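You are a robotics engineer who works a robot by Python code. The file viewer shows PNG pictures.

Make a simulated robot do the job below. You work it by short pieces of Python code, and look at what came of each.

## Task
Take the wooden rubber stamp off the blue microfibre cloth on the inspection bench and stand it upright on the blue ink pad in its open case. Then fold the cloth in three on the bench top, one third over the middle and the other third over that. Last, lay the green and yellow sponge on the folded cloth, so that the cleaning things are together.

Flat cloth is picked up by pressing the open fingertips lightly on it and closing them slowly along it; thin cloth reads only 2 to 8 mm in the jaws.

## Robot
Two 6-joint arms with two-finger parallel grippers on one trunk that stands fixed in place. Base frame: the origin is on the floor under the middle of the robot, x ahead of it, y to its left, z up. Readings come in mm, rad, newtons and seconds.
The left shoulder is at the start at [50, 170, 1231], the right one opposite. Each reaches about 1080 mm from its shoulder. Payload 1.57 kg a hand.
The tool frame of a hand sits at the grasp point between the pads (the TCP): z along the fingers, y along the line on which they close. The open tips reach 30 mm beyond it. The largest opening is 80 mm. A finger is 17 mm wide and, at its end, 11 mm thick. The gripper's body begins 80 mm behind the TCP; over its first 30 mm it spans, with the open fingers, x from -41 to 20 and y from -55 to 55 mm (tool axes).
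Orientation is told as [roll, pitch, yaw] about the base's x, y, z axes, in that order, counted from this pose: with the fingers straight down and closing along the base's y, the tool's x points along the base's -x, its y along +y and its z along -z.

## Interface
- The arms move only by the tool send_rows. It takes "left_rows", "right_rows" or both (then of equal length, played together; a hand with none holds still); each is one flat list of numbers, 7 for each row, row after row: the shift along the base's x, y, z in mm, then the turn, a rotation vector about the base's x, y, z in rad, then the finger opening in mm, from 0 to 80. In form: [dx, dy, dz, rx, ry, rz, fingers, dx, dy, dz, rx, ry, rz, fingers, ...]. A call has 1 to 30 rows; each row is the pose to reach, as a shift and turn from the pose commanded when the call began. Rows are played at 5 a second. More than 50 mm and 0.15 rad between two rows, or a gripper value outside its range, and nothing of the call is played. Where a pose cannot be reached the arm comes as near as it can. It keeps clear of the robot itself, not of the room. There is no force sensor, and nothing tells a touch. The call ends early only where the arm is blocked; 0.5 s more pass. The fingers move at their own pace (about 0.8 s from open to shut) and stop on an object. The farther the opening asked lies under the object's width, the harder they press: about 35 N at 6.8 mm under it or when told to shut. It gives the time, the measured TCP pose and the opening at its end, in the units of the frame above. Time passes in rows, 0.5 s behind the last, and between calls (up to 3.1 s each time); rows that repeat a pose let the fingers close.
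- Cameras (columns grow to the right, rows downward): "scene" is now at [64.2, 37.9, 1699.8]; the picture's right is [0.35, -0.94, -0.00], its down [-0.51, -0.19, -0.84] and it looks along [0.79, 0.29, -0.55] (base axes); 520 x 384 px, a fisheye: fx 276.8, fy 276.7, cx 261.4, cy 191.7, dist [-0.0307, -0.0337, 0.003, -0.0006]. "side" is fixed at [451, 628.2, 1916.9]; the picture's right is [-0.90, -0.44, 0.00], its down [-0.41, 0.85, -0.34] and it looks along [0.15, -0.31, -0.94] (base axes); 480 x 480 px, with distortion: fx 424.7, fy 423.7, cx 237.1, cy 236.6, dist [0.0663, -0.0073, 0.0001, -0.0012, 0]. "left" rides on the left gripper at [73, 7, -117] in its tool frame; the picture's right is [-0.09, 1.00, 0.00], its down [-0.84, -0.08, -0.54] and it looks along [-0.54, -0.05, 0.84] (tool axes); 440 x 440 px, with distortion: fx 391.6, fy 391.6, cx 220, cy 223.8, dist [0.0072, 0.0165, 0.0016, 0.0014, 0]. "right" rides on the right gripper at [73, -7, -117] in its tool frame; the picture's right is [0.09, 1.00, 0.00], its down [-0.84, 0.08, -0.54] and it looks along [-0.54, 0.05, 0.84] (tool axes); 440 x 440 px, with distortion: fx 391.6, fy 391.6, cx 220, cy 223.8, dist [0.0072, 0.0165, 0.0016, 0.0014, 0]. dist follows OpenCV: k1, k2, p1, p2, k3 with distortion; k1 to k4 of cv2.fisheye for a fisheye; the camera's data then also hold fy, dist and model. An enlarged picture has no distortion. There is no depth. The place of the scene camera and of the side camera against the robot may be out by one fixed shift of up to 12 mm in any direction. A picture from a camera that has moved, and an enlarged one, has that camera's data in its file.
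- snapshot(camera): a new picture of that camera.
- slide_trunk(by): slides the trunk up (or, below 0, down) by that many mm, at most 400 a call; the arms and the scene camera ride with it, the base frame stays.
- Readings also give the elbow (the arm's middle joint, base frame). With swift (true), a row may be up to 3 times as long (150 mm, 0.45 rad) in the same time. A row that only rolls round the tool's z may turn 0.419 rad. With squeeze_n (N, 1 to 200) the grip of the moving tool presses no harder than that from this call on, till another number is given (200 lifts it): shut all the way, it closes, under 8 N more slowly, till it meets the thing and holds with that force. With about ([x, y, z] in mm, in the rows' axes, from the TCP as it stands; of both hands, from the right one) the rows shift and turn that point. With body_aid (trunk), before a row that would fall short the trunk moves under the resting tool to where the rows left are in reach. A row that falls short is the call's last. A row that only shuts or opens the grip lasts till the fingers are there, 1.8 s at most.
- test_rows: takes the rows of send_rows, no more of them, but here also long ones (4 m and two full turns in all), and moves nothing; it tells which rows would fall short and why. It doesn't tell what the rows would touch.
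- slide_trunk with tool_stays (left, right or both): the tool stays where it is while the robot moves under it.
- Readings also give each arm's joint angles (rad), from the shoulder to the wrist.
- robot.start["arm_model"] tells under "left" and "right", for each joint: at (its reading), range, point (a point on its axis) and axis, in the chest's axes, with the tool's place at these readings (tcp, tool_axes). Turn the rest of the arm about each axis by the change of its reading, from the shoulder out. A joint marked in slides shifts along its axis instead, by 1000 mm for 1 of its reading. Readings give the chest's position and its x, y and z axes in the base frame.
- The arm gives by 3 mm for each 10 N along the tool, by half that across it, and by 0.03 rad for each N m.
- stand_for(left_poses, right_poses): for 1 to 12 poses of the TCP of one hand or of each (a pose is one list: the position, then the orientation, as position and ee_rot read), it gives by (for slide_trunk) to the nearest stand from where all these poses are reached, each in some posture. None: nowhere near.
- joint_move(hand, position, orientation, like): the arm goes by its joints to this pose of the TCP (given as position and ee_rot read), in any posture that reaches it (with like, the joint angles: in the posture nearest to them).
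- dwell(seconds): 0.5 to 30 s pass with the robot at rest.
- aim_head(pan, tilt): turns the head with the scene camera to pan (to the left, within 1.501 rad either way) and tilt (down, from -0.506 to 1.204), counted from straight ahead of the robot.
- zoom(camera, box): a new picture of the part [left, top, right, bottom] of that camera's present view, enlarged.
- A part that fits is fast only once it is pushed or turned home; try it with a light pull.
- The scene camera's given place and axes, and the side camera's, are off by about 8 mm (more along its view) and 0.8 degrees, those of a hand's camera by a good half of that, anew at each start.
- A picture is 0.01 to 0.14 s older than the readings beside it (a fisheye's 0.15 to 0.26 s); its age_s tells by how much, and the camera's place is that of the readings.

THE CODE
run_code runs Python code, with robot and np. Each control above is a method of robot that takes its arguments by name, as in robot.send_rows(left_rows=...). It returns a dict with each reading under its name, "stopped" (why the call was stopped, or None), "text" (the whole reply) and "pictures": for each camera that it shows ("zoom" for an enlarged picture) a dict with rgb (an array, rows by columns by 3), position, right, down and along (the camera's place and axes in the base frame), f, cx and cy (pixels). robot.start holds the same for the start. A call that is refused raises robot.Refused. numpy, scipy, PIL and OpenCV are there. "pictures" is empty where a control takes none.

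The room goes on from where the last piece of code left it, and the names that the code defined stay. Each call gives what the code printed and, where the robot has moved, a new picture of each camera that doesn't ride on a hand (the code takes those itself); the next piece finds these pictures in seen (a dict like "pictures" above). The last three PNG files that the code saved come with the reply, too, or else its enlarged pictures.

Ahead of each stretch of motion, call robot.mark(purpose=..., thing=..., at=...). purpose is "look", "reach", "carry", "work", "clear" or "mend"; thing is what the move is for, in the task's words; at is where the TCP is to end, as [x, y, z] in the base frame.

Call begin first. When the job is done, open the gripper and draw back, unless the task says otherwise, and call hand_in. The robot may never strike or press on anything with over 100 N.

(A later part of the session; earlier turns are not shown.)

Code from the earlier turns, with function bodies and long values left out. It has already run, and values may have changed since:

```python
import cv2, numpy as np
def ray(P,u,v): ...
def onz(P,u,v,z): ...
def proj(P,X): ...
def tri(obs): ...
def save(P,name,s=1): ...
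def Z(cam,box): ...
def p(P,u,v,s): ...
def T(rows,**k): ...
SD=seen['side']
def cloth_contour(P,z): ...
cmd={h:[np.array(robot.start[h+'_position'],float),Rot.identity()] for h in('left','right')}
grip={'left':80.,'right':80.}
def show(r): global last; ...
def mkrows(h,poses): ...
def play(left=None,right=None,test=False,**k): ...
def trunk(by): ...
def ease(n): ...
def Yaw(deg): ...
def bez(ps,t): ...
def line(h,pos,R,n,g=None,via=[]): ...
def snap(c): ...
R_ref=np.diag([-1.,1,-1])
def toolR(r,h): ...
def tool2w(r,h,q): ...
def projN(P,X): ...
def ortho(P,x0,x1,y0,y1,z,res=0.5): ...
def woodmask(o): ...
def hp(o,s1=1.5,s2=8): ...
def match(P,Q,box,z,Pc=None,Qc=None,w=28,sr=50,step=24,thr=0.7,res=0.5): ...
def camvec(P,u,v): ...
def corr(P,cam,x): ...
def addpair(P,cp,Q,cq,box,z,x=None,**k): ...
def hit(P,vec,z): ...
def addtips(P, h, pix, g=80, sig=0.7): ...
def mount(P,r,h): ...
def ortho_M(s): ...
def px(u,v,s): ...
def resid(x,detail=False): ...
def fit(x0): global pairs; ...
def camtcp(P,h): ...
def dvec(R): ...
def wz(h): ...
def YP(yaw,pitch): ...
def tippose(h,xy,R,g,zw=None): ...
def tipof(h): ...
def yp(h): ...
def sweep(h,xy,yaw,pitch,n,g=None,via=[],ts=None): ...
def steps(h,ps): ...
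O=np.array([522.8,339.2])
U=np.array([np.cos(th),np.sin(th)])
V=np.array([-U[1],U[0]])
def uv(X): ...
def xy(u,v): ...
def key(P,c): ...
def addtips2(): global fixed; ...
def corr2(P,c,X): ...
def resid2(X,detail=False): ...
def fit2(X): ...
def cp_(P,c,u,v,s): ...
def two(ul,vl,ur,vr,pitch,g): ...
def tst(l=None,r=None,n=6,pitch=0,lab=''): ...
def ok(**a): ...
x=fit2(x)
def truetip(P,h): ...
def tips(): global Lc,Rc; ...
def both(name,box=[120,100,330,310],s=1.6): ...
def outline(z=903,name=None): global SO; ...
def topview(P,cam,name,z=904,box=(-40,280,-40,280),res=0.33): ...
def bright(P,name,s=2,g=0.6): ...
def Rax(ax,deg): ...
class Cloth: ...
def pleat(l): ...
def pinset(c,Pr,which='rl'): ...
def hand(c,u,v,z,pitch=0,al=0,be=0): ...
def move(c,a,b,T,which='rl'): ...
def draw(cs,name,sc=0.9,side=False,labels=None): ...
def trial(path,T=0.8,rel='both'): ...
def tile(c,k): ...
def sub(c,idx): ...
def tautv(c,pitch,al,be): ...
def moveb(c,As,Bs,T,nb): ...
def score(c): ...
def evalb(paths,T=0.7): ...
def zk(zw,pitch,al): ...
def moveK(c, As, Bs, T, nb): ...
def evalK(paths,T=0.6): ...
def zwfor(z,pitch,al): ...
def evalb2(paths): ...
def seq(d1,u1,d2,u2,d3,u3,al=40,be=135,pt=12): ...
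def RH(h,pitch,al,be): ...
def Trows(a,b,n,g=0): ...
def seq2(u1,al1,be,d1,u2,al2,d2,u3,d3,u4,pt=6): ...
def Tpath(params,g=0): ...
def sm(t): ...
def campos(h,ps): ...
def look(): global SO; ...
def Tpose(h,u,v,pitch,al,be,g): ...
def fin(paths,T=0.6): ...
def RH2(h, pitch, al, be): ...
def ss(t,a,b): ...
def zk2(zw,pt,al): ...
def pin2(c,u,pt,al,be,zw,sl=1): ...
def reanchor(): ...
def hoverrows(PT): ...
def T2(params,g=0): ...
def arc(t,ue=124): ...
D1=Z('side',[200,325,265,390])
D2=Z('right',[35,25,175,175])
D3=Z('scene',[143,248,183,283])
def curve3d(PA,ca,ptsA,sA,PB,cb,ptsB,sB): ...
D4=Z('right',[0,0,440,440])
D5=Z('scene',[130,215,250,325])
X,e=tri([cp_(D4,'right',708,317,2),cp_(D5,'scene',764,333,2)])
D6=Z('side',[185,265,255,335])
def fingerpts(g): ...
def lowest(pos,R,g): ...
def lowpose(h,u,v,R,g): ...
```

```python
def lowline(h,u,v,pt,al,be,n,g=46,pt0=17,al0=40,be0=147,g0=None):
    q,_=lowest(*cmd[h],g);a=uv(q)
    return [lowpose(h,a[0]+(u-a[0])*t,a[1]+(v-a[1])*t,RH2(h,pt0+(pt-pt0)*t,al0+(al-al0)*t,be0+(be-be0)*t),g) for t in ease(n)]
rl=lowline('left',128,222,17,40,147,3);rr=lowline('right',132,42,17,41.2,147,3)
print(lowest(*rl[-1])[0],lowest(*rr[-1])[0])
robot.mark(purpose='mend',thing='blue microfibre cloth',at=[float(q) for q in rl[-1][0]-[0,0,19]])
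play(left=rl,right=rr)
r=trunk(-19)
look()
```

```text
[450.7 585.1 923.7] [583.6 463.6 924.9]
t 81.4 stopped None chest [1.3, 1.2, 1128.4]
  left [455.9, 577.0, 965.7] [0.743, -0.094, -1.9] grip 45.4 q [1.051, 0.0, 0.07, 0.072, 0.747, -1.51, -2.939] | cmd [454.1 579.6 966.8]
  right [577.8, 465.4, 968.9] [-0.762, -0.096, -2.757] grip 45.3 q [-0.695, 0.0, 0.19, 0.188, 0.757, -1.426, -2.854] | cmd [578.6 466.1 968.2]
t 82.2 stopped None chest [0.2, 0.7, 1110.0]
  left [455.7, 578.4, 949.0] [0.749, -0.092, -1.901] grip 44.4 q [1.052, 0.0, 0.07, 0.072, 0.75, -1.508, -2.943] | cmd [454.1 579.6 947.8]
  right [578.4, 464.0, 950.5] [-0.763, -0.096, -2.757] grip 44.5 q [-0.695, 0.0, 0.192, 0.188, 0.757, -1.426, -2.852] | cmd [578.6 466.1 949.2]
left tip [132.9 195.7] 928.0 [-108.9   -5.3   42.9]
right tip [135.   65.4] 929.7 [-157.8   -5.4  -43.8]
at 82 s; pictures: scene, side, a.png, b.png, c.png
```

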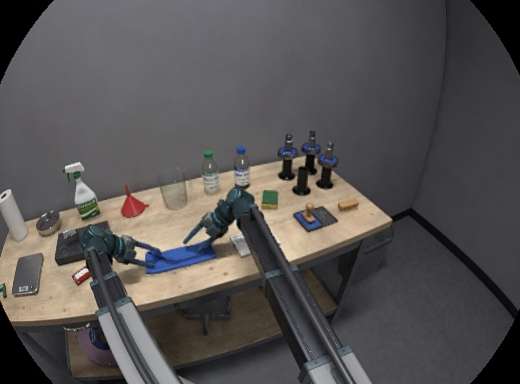

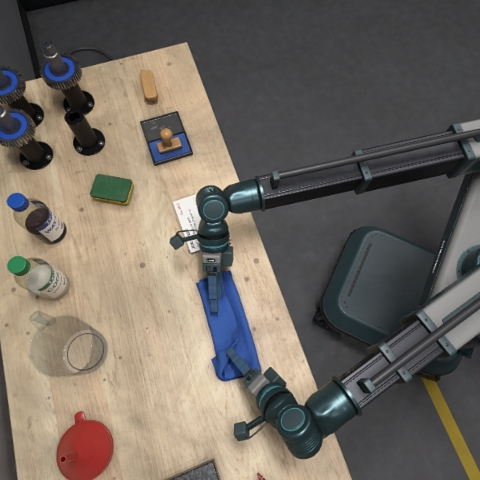

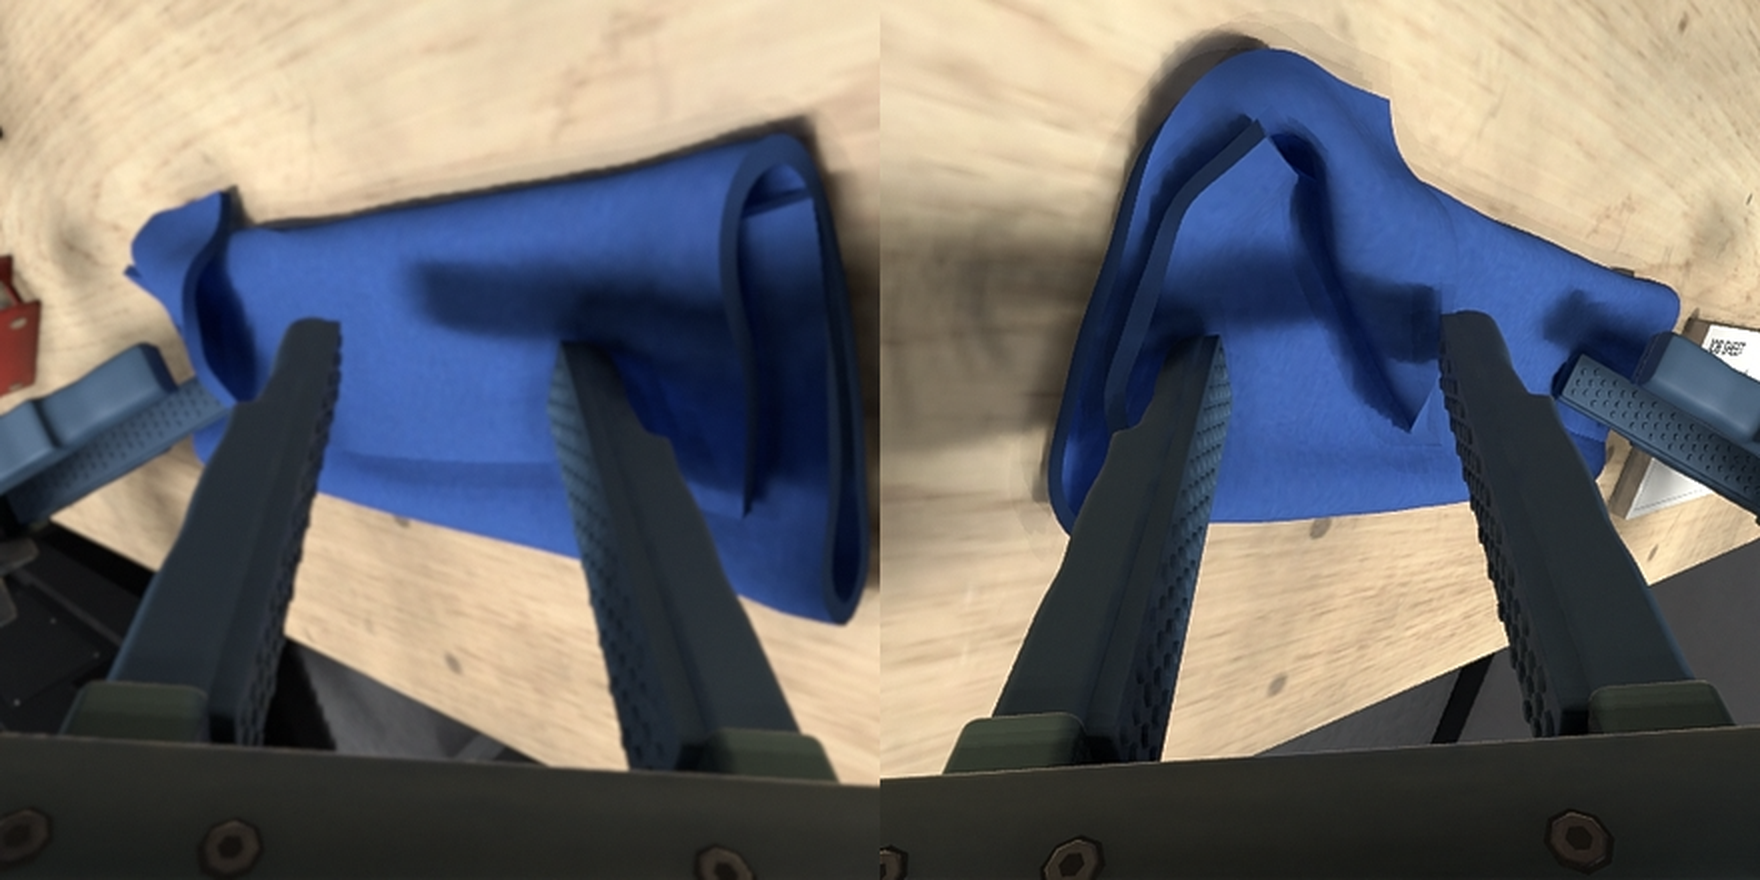

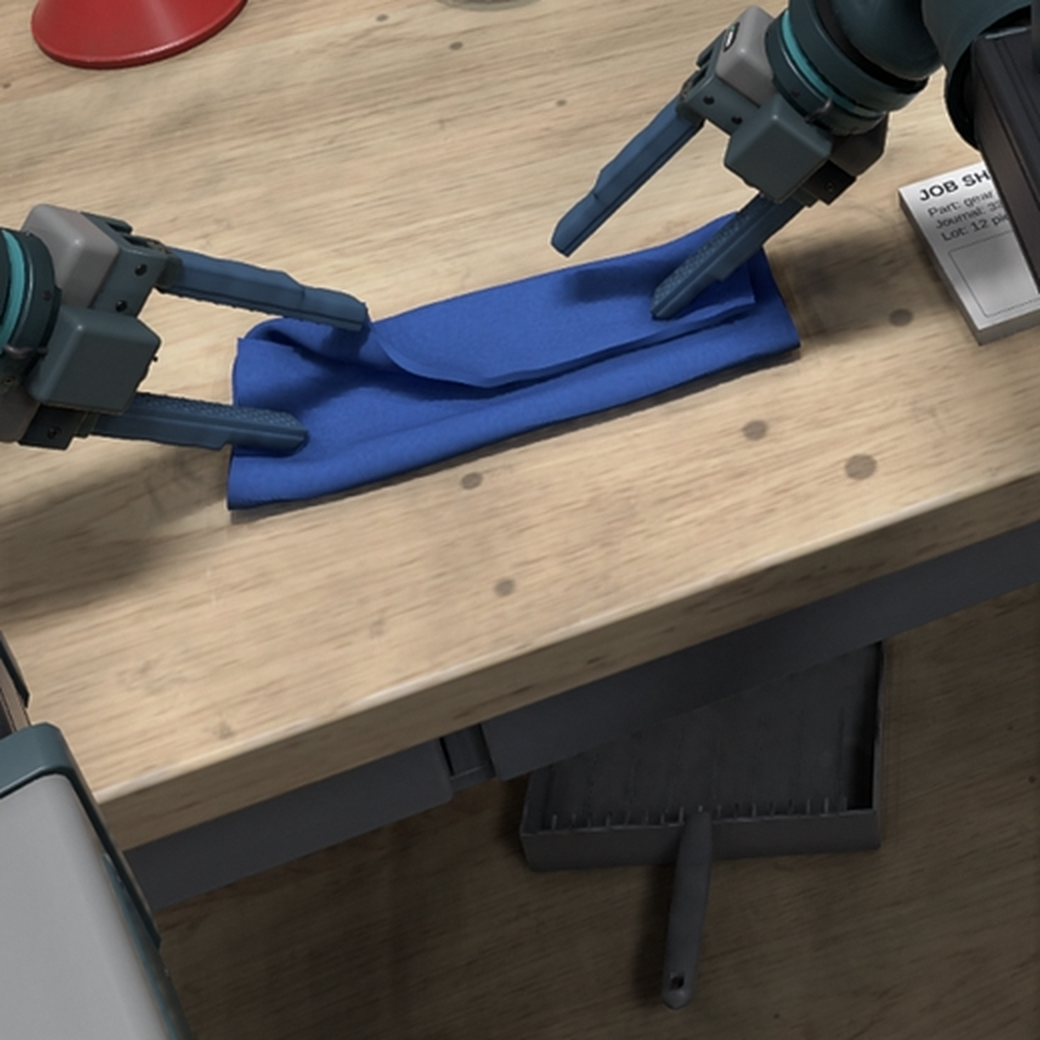

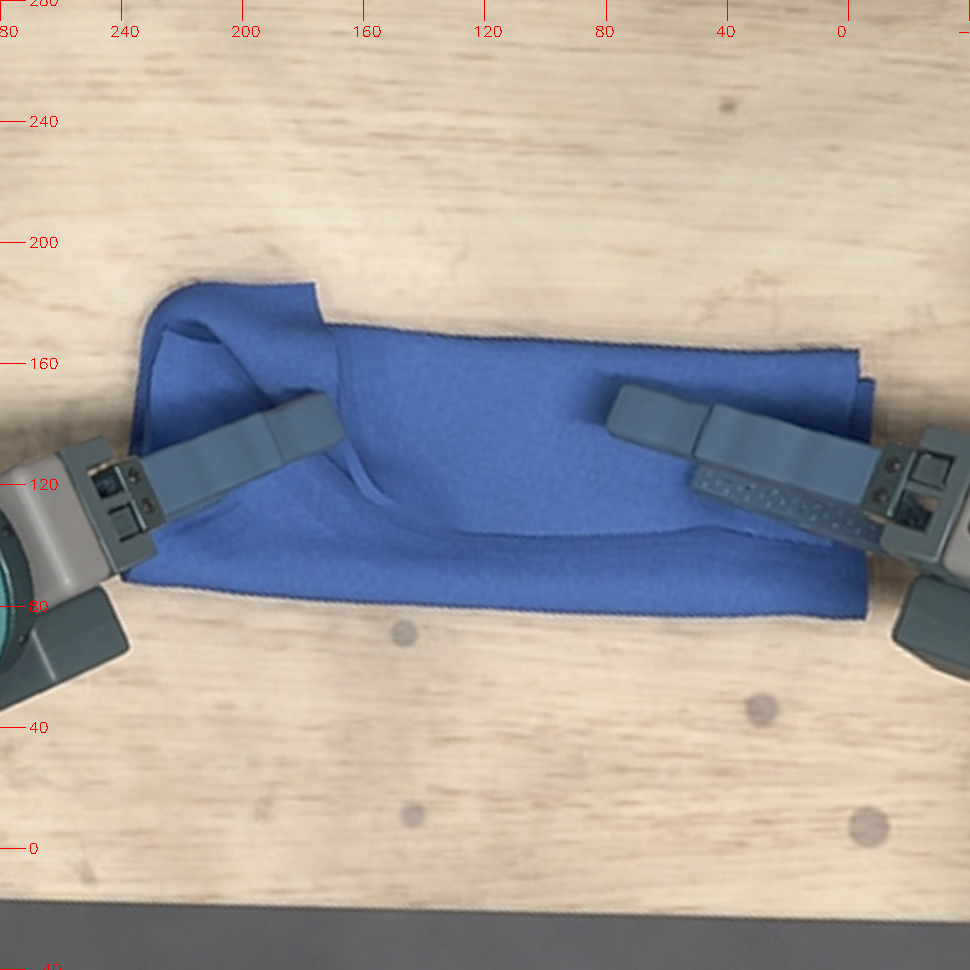

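```python
def shift(h,du,dv,n,g=None):
    p0,R=cmd[h];d=np.r_[du*U+dv*V,0];return [(p0+d*t,R,grip[h] if g is None else g) for t in ease(n)]
rl=shift('left',-24,0,4);rr=shift('right',-22,0,4)
robot.mark(purpose='mend',thing='blue microfibre cloth',at=[float(q) for q in rl[-1][0]])
play(left=rl,right=rr)
look()
```

```text
t 83.4 stopped None chest [0.3, 1.1, 1109.7]
  left [440.3, 561.2, 949.1] [0.751, -0.083, -1.9] grip 43.7 q [1.063, 0.0, 0.058, 0.061, 0.752, -1.51, -2.955] | cmd [437.5 562.2 947.8]
  right [562.1, 449.6, 951.9] [-0.766, -0.093, -2.756] grip 44.1 q [-0.691, 0.0, 0.18, 0.178, 0.761, -1.424, -2.857] | cmd [563.4 450.2 949.2]
left tip [111.2 195.4] 927.5 [-108.8   -4.8   43. ]
right tip [115.6  65.9] 928.6 [-157.9   -5.3  -43.9]
at 83 s; pictures: scene, side, a.png, b.png, c.png
```

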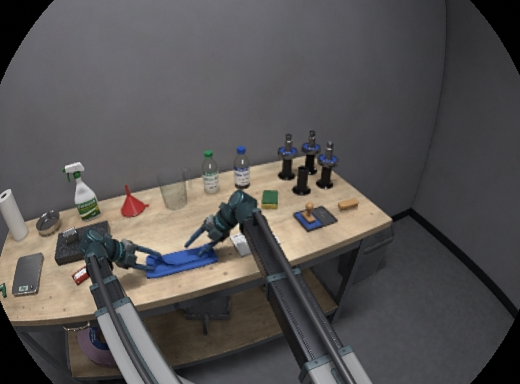

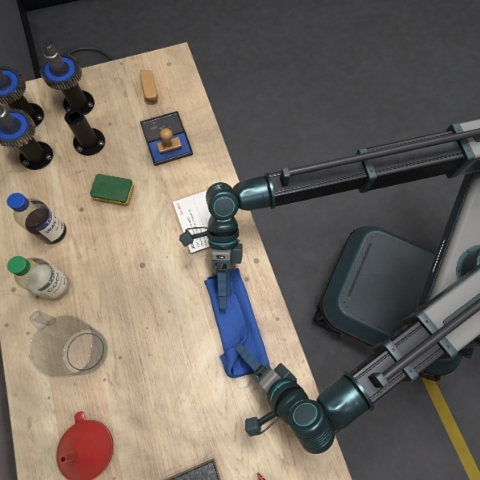

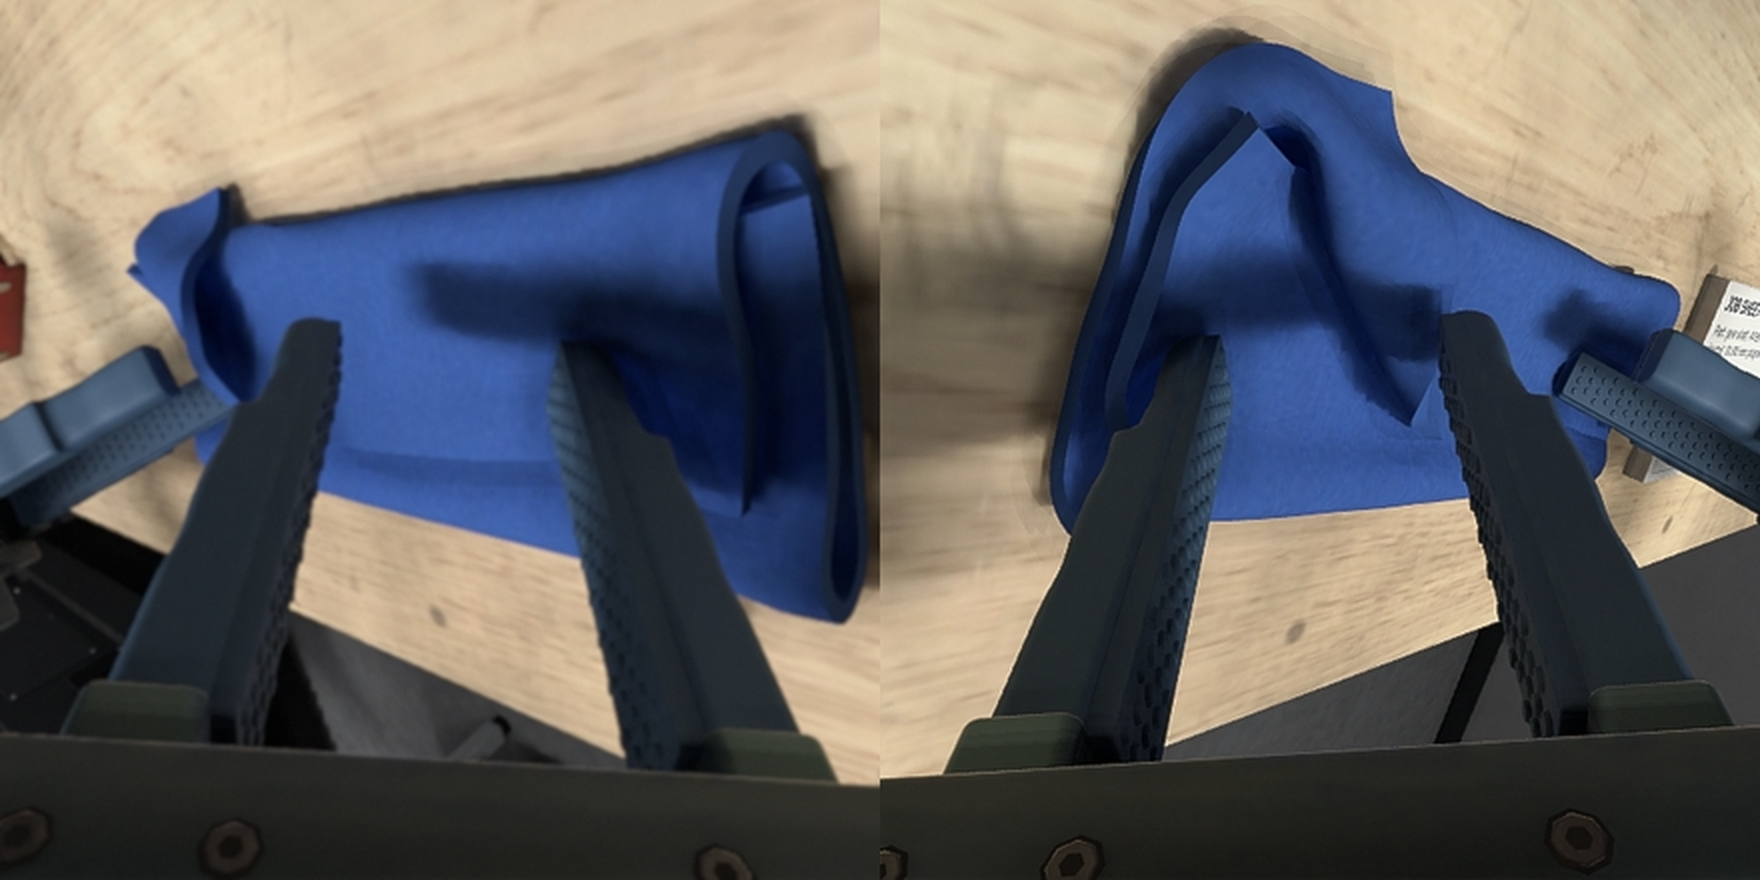

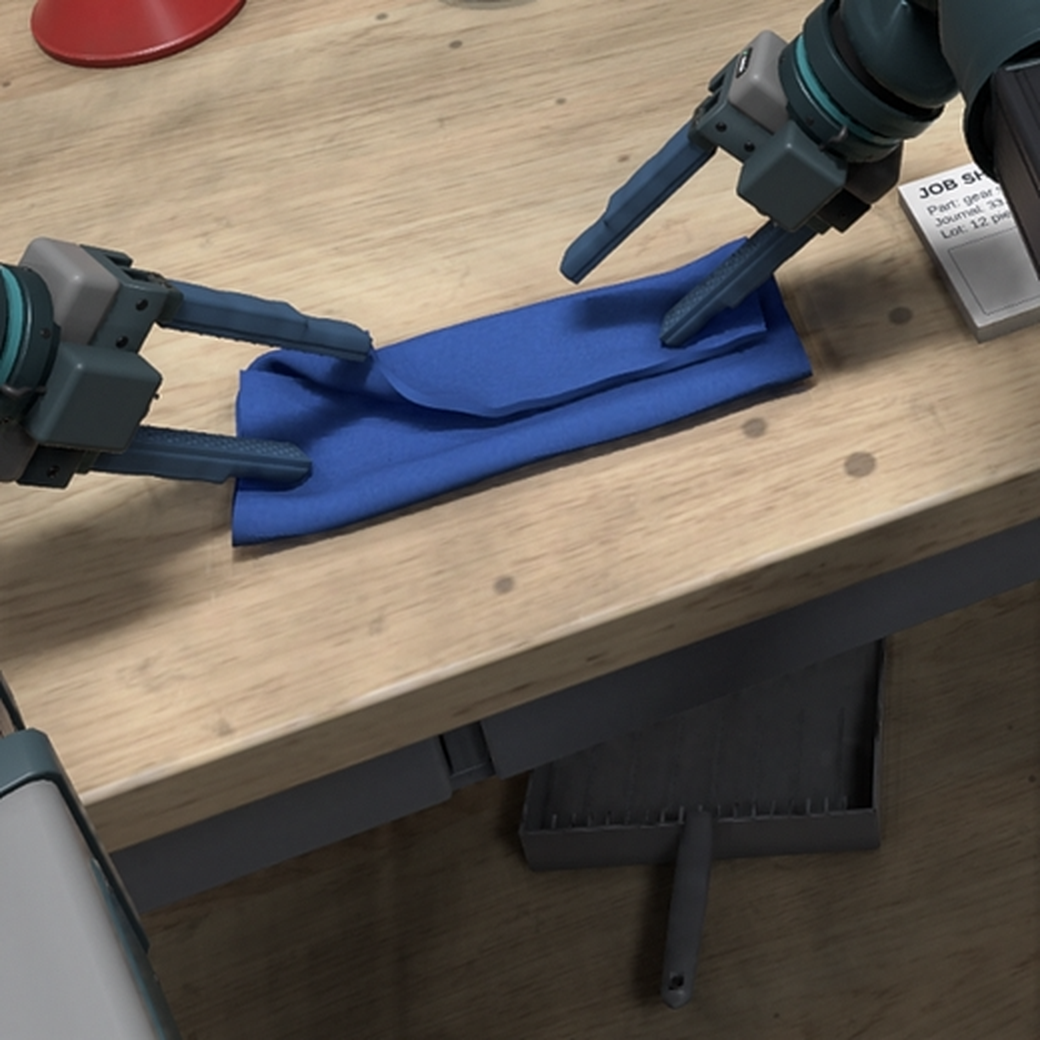

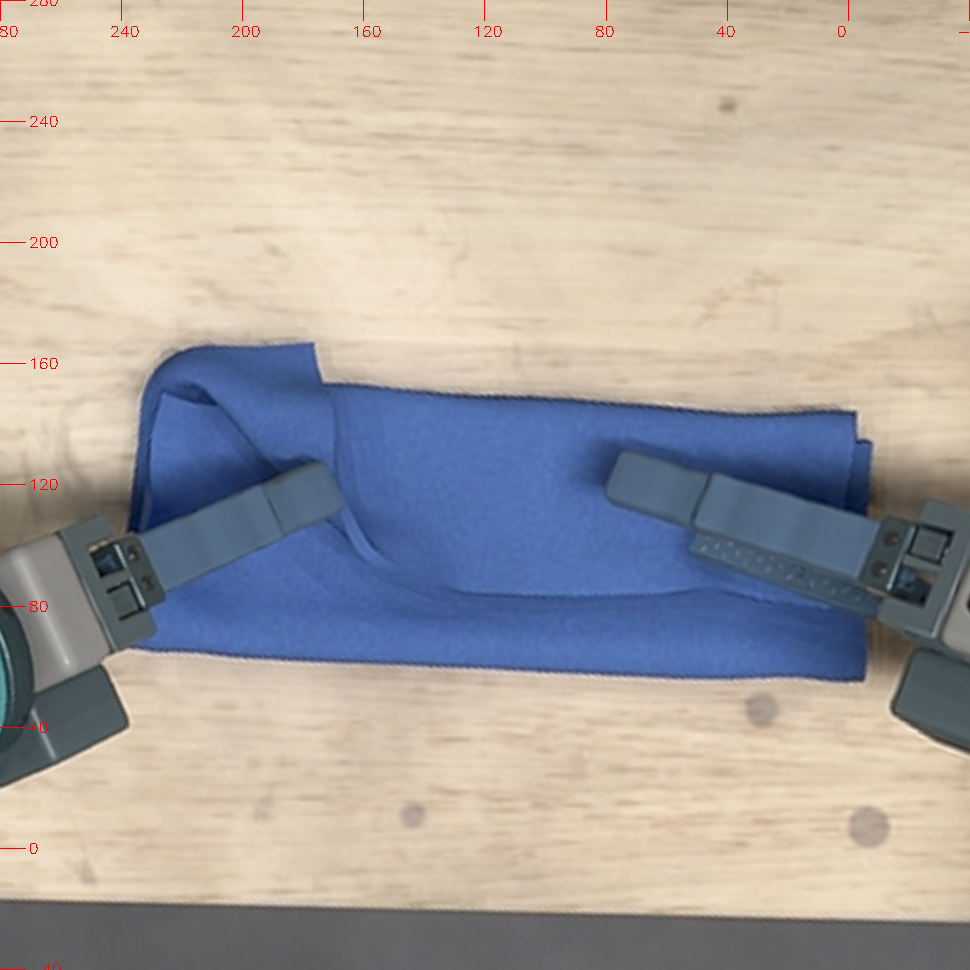

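```python
trunk(6)
tips()
both('a.png',[0,0,440,440],2)
E1=Z('left',[60,130,200,290]);save(E1,'b.png',2)
```

```text
t 84.3 stopped None chest [1.8, 1.6, 1115.9]
  left [440.0, 561.8, 952.4] [0.741, -0.093, -1.899] grip 45.7 q [1.061, 0.0, 0.058, 0.059, 0.745, -1.515, -2.948] | cmd [437.5 562.2 953.8]
  right [560.8, 450.2, 956.2] [-0.761, -0.097, -2.755] grip 45.3 q [-0.693, 0.0, 0.18, 0.178, 0.756, -1.429, -2.854] | cmd [563.4 450.2 955.2]
left tip [111.1 193.8] 931.8 [-108.8   -5.2   42.5]
right tip [115.2  67.1] 934.9 [-157.9   -5.7  -43.5]
at 84 s; pictures: scene, side, a.png, b.png
```

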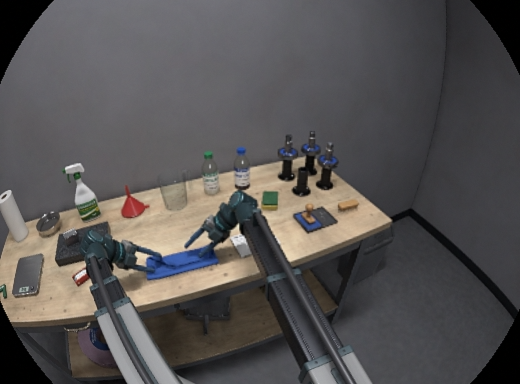

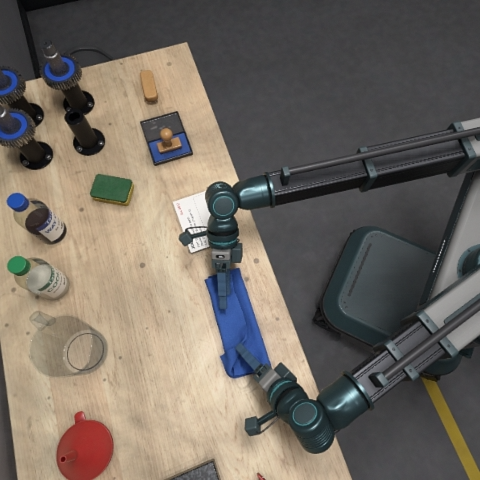

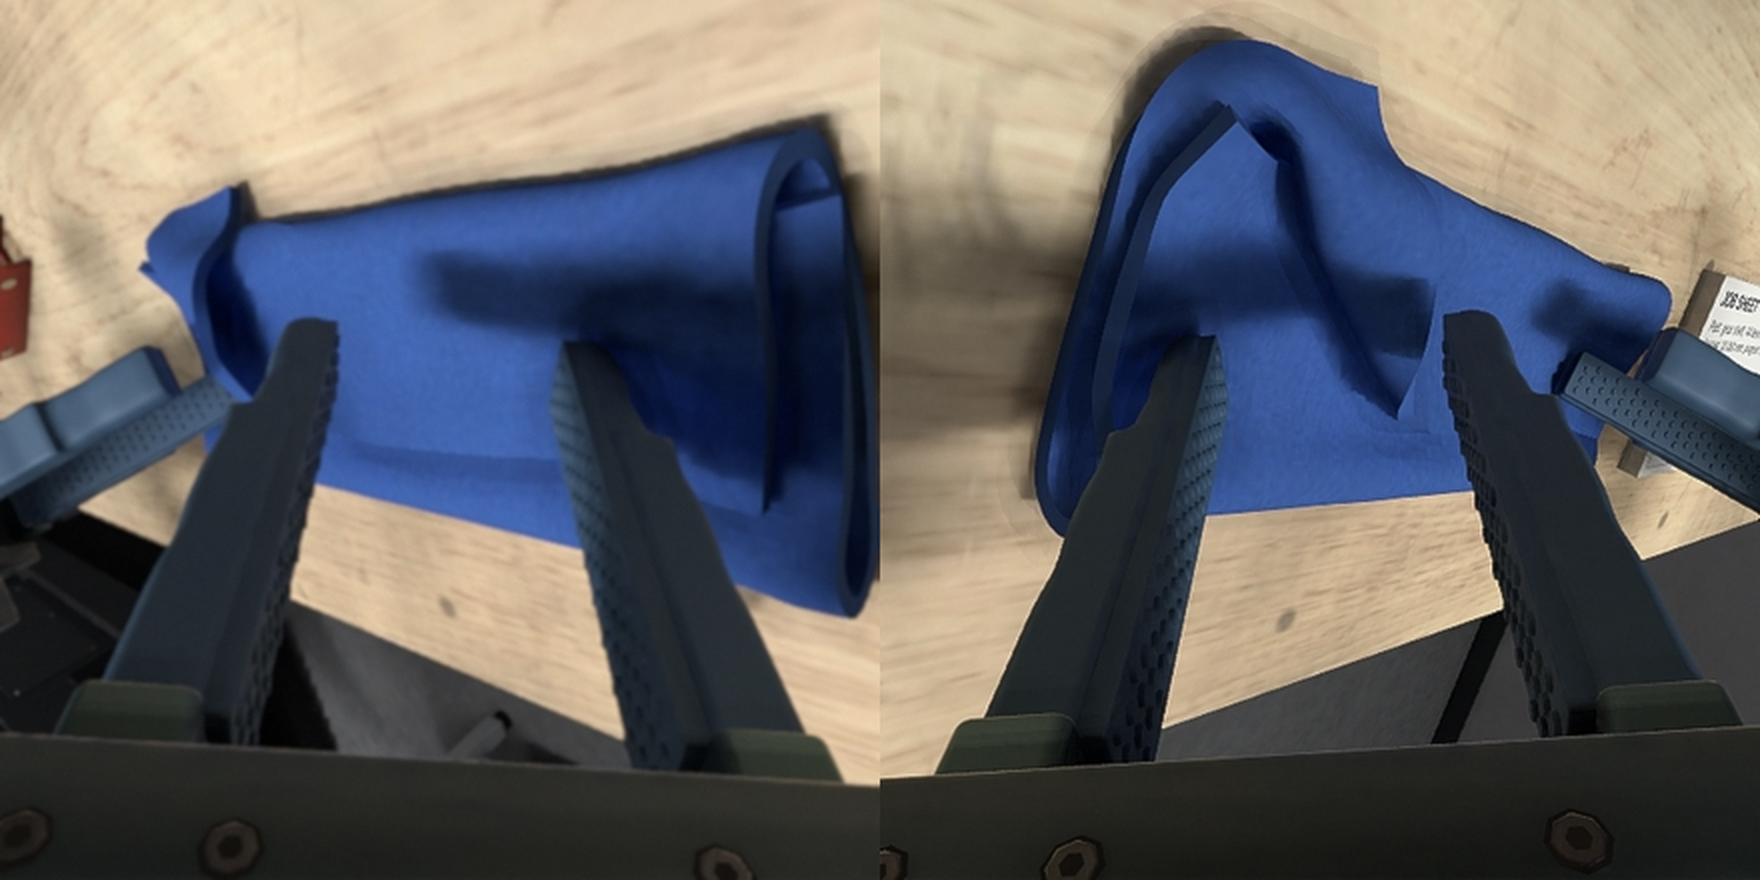

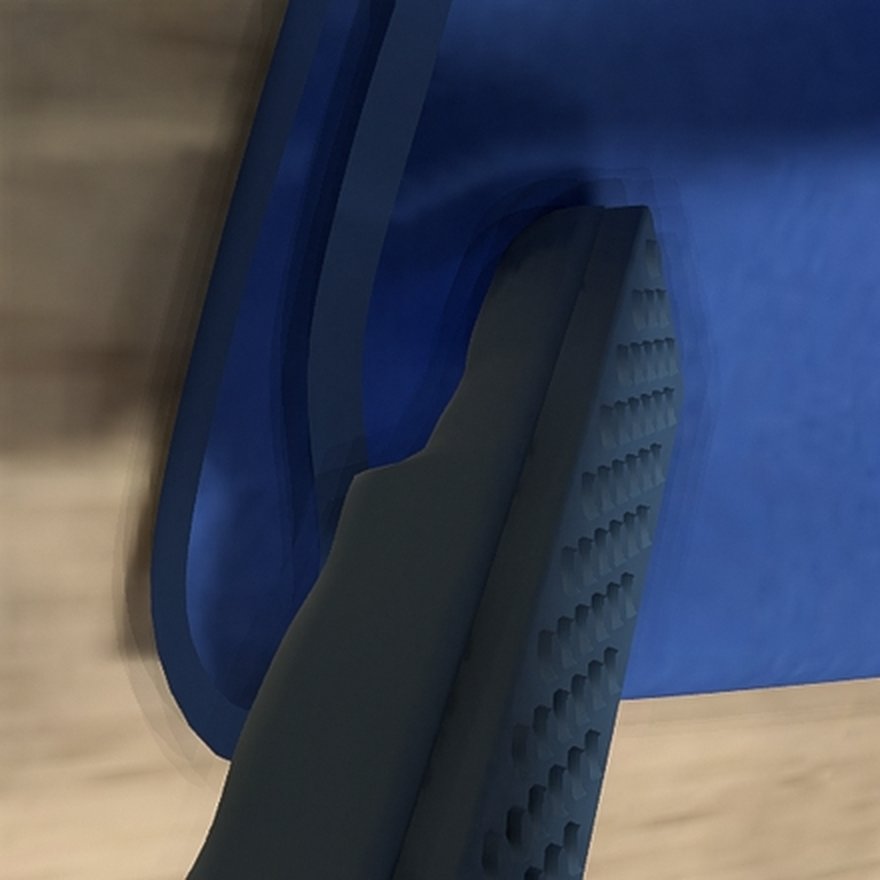

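```python
rl=shift('left',-19,0,5);rr=shift('right',-16,0,5)
robot.mark(purpose='mend',thing='blue microfibre cloth',at=[float(q) for q in rl[-1][0]])
play(left=rl,right=rr)
look()
```

```text
t 86.0 stopped None chest [1.9, 1.6, 1116.0]
  left [427.0, 548.4, 952.7] [0.743, -0.092, -1.898] grip 45.6 q [1.072, 0.0, 0.049, 0.051, 0.747, -1.522, -2.955] | cmd [424.3 548.5 953.8]
  right [551.7, 437.8, 956.4] [-0.762, -0.096, -2.754] grip 45.7 q [-0.689, 0.0, 0.173, 0.171, 0.757, -1.431, -2.857] | cmd [552.3 438.6 955.2]
left tip [ 91.4 196.5] 932.8 [-108.9   -5.3   42.6]
right tip [99.4 65.4] 933.4 [-157.8   -5.6  -43.6]
at 86 s; pictures: scene, side, a.png, b.png, c.png
```

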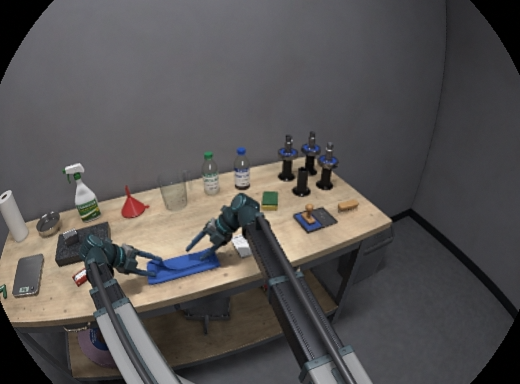

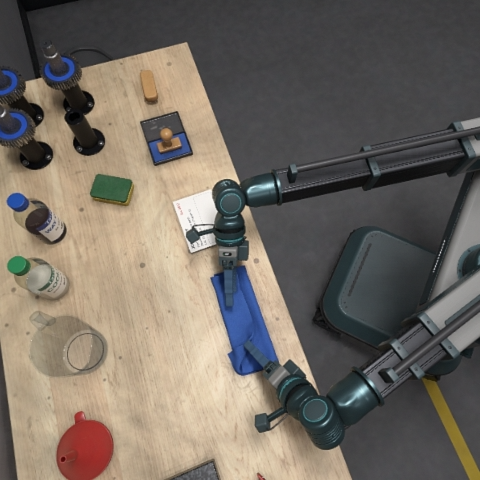

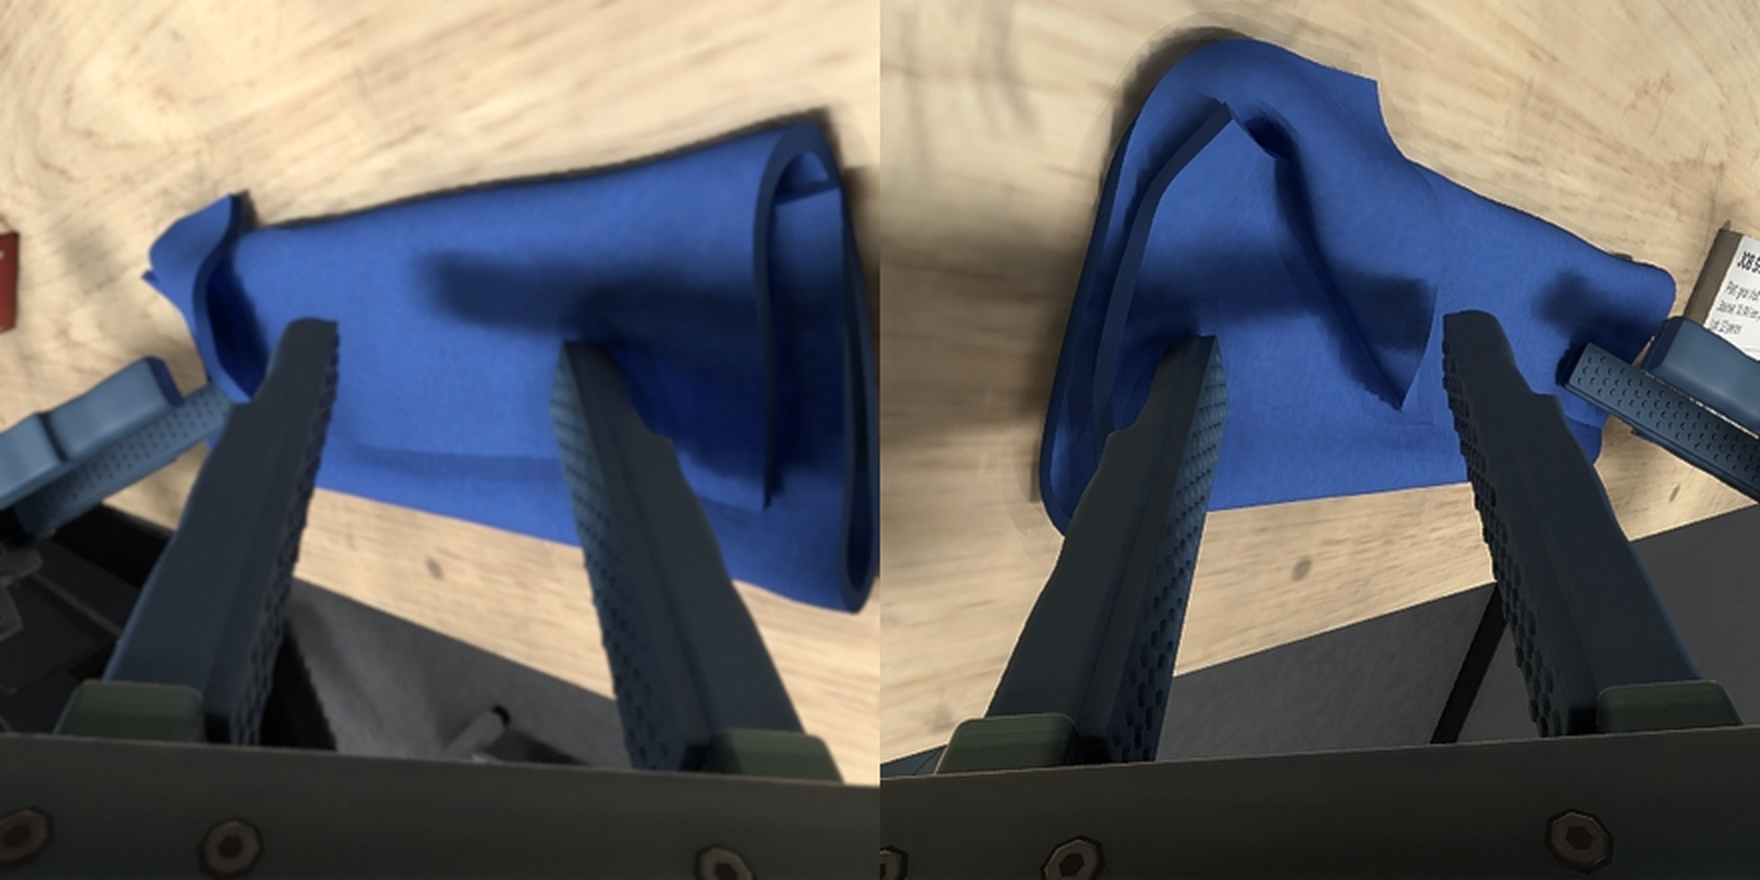

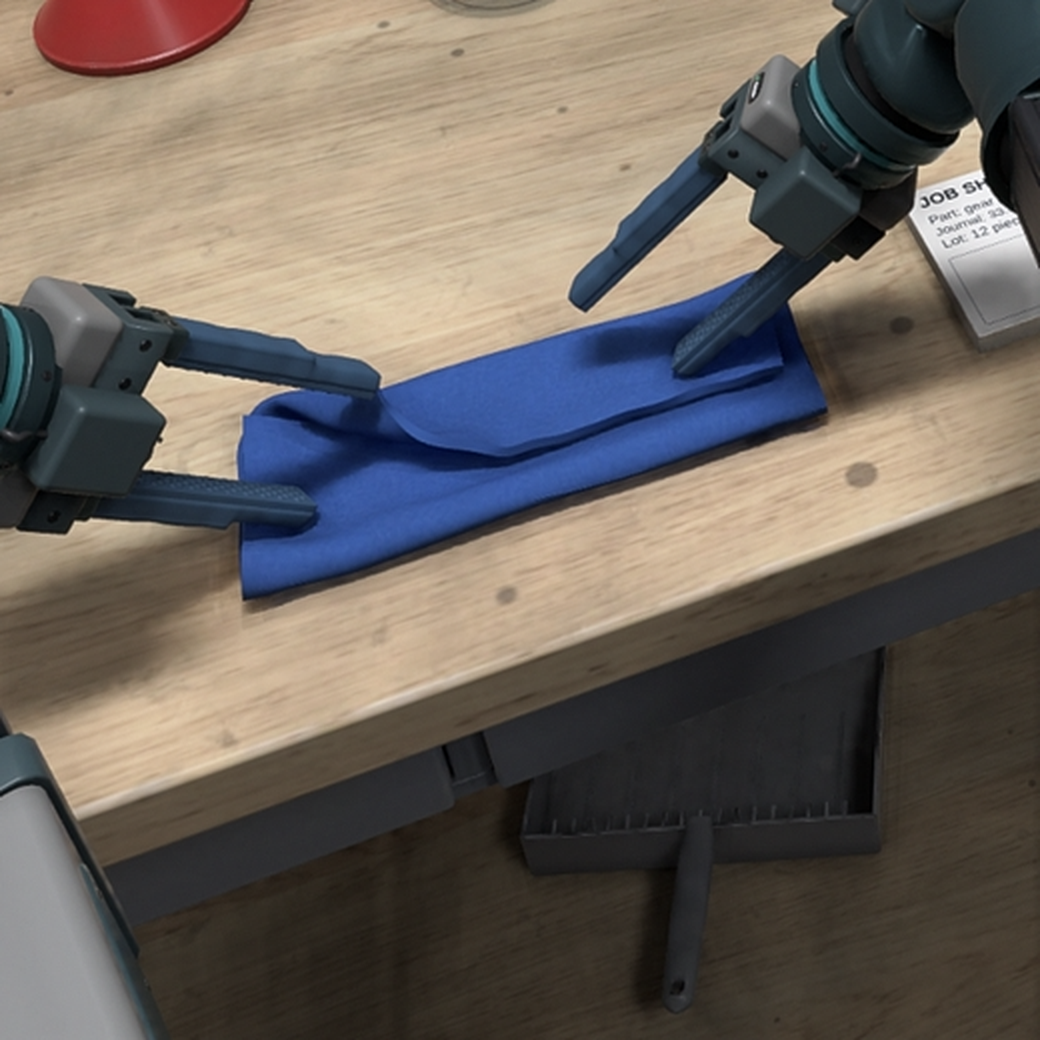

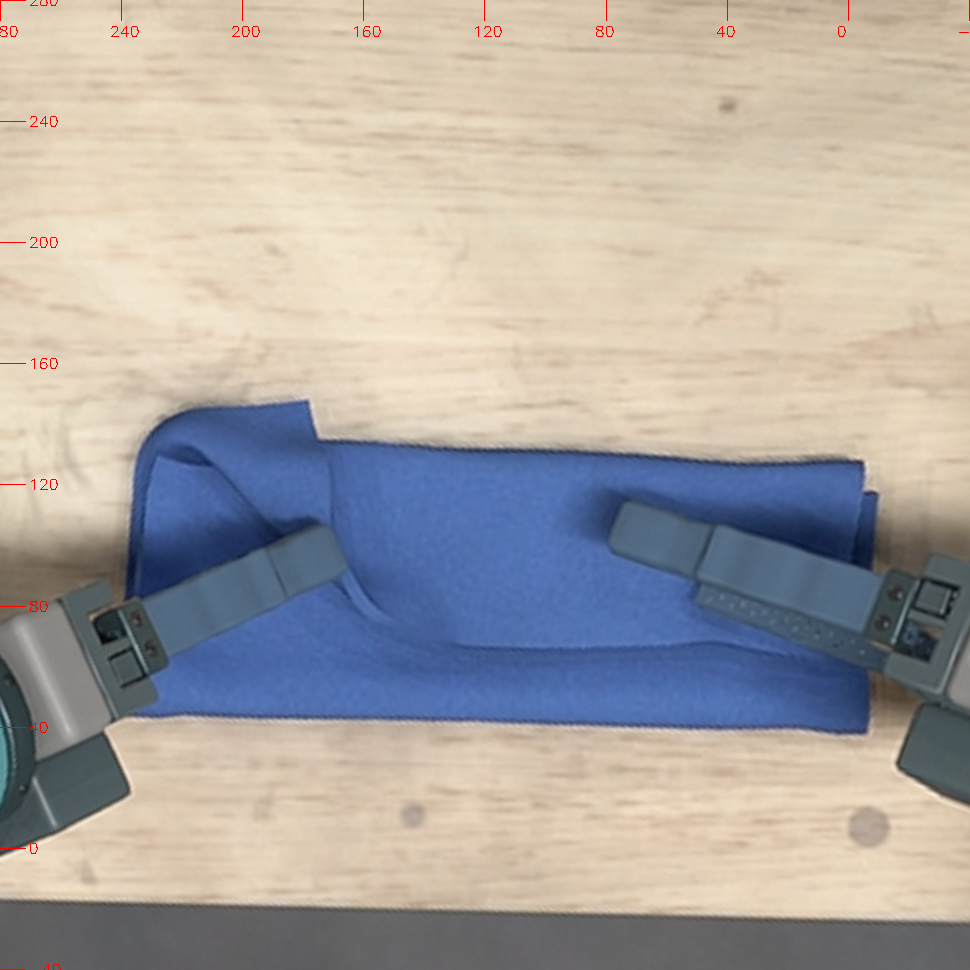

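```python
def orthoL(P,cam,z,box,res=0.4):
    Pc=corr2(P,cam,x)
    us=np.arange(box[1],box[0],-res);vs=np.arange(box[3],box[2],-res)
    Vv,Uu=np.meshgrid(vs,us);XY=O+Uu[...,None]*U+Vv[...,None]*V
    q=projN(Pc,np.concatenate([XY,np.full(Uu.shape+(1,),z)],-1)).astype(np.float32)
    return cv2.remap(np.array(P['rgb']).astype(np.float32)[...,2],q[...,0],q[...,1],cv2.INTER_CUBIC)
def heights(PA,ca,PB,cb,box,us,vs,w=9,zs=np.arange(900,942,0.5),res=0.4):
    best={}
    for z in zs:
        a=orthoL(PA,ca,z,box,res);b=orthoL(PB,cb,z,box,res)
        f=lambda g:cv2.GaussianBlur(g,(0,0),1.2)-cv2.GaussianBlur(g,(0,0),4)
        a,b=f(a),f(b);k=int(w/res)
        for u in us:
            for v in vs:
                i=int((box[1]-u)/res);j=int((box[3]-v)/res)
                A_=a[i-k:i+k,j-k:j+k];B_=b[i-k:i+k,j-k:j+k];cc=(A_*B_).sum()/np.sqrt((A_*A_).sum()*(B_*B_).sum()+1e-9)
                if cc>best.get((u,v),(-1,))[0]:best[(u,v)]=(cc,z)
    print('     ',*['%9d'%v for v in vs])
    for u in us: print('%5d'%u,*['%5.1f/%.1f'%(best[(u,v)][1],best[(u,v)][0]) for v in vs])
E1=Z('side',[215,300,280,370]);E2=Z('scene',[158,250,208,285])
heights(E1,'side',E2,'scene',(30,160,60,240),[120,105,90,78,55],[215,195,155,140,120,100,85],w=8)
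E3=Z('right',[55,75,175,215]);save(E3,'b.png',2);save(E1,'a.png',2)
```

```text
215       195       155       140       120       100        85
  120 900.0/0.6 919.5/0.6 916.0/0.5 916.5/0.6 915.5/0.5 914.5/0.6 918.0/0.5
  105 907.0/0.3 920.0/0.3 915.0/0.4 915.0/0.8 916.0/0.6 915.5/0.7 914.0/0.3
   90 919.5/0.1 925.0/0.4 933.5/0.5 915.5/0.4 915.5/0.8 915.5/0.8 920.0/0.3
   78 911.0/0.3 924.5/0.4 920.0/0.4 922.0/0.3 919.0/0.6 917.0/0.4 917.0/0.4
   55 917.0/0.5 915.5/0.6 916.0/0.4 916.5/0.5 917.5/0.7 918.0/0.6 905.0/0.1
at 86 s; pictures: b.png, a.png
```

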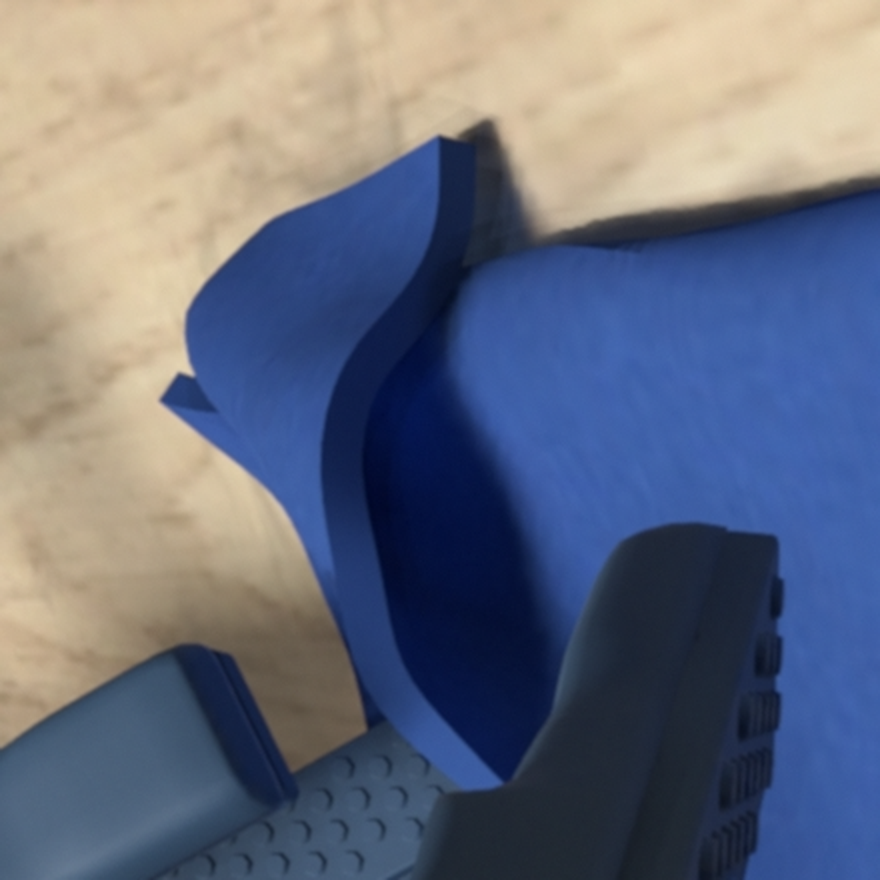

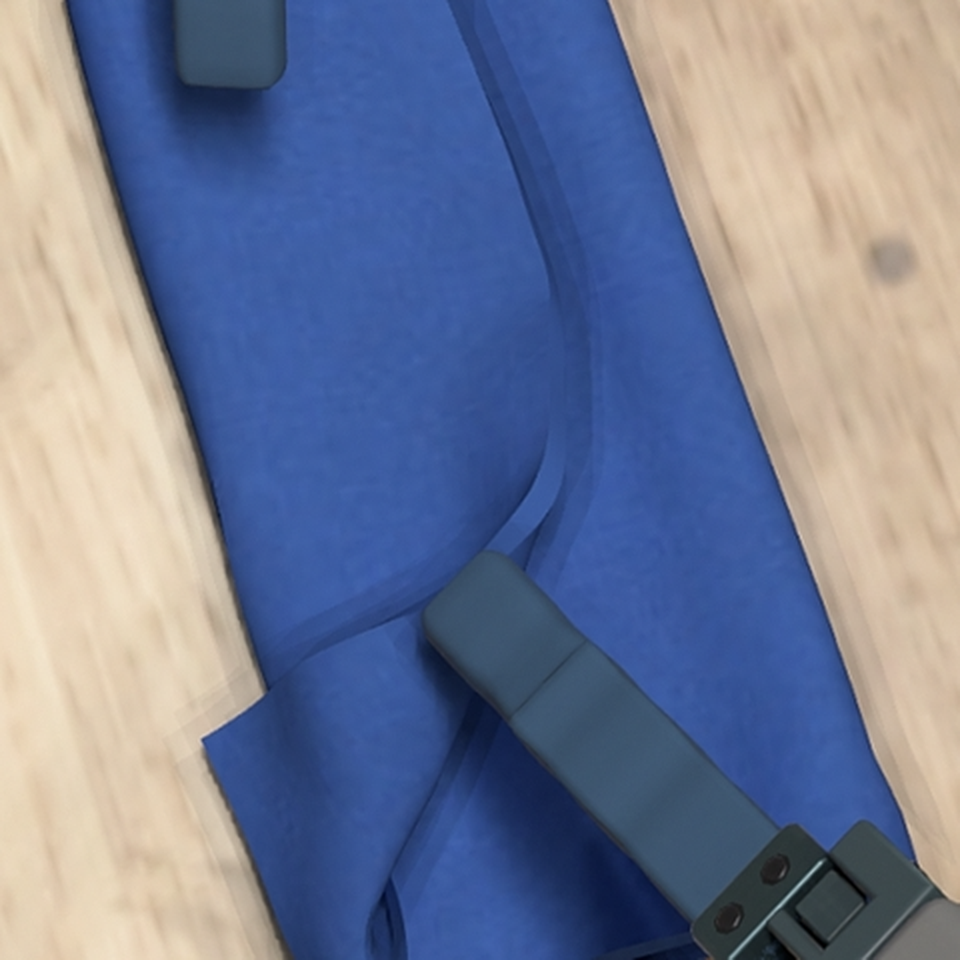

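```python
from scipy.optimize import brentq
robot.mark(purpose='mend',thing='blue microfibre cloth',at=[*xy(112,185),970])
trunk(8)
def lead(pos,R,g):
    M=R.as_matrix()@R_ref;W=[pos+M@np.array([0,s*g/2,30]) for s in(-1,1)];return min(W,key=lambda w:w[2])
def scoop(u,v,zlow,pt,be,g,h='right',dz=1.0):
    f=lambda al:lowest(*tippose(h,xy(u,v),RH2(h,pt,al,be),g))[0][2]+dz-zlow
    al=brentq(f,15,75);ps=tippose(h,xy(u,v),RH2(h,pt,al,be),g);ps[0][:2]+=xy(u,v)-lead(*ps)[:2]
    return ps,al
reanchor()
a=uv(lead(*cmd['right'],46));z_a=lowest(*cmd['right'],46)[0][2]+1;print(a,z_a)
n=10;ts=ease(n);gl=[46,50,55,60,65,70,75,80,80,80]
rr=[];als=[]
for t,g in zip(ts,gl):
    ps,al=scoop(a[0]+(109-a[0])*ss(t,0,0.8),a[1]+(176-a[1])*t,z_a+(918.5-z_a)*t+5*np.sin(np.pi*t),17-20*t,147+8*t,g);rr.append(ps);als.append(round(al,1))
print(als,lead(*rr[-1]))
b=uv(tipof('left'))
rl=[tippose('left',xy(b[0]+(85-b[0])*t,b[1]+(335-b[1])*t),RH2('left',17-10*t,40+6*sm(t/0.5),147-25*t),46) for t in ts]
print(steps('left',rl),steps('right',rr))
print('box',uv(onz(corr(SD,'side',x),215,460,945)),'red tool',uv(onz(corr(SD,'side',x),262,475,915)))
t=play(left=rl,right=rr,test=True)
if 'every row' in t['text']:
    play(left=rl,right=rr);look()
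```

```text
t 86.7 stopped None chest [0.5, 2.7, 1123.6]
  left [426.2, 548.8, 962.1] [0.743, -0.091, -1.899] grip 45.8 q [1.072, 0.0, 0.049, 0.051, 0.747, -1.524, -2.955] | cmd [424.3 548.5 961.8]
  right [552.3, 438.1, 966.3] [-0.757, -0.097, -2.753] grip 45.7 q [-0.689, 0.0, 0.173, 0.171, 0.754, -1.431, -2.855] | cmd [552.3 438.6 963.2]
[90.7 51.6] 920.9271635828463
[42.0, 43.5, 45.1, 46.5, 47.4, 48.0, 48.1, 48.1, 47.4, 46.8] [470.9 539.6 925. ]
(np.float64(17.841721657052542), 0.07342104427085475) (np.float64(18.17439475460923), 0.04005438452841335)
box [239.  365.5] red tool [159.8 426.9]
TEST every row is in reach
t 89.0 stopped None chest [0.4, 1.1, 1122.6]
  left [322.2, 644.4, 970.7] [0.612, -0.572, -1.557] grip 45.8 q [1.323, 0.0, 0.093, 0.094, 0.77, -1.854, -2.58] | cmd [322.  645.2 971.3]
  right [480.4, 556.1, 971.0] [-0.751, -0.364, -2.646] grip 80.0 q [-0.843, 0.0, 0.216, 0.213, 0.819, -1.581, -2.646] | cmd [482.1 555.6 971. ]
left tip [ 84.2 335.7] 949.9 [-89.  -32.7  34.9]
right tip [128.  201.2] 950.8 [-151.7  -20.9  -42.9]
at 89 s; pictures: scene, side, a.png, b.png, c.png
```

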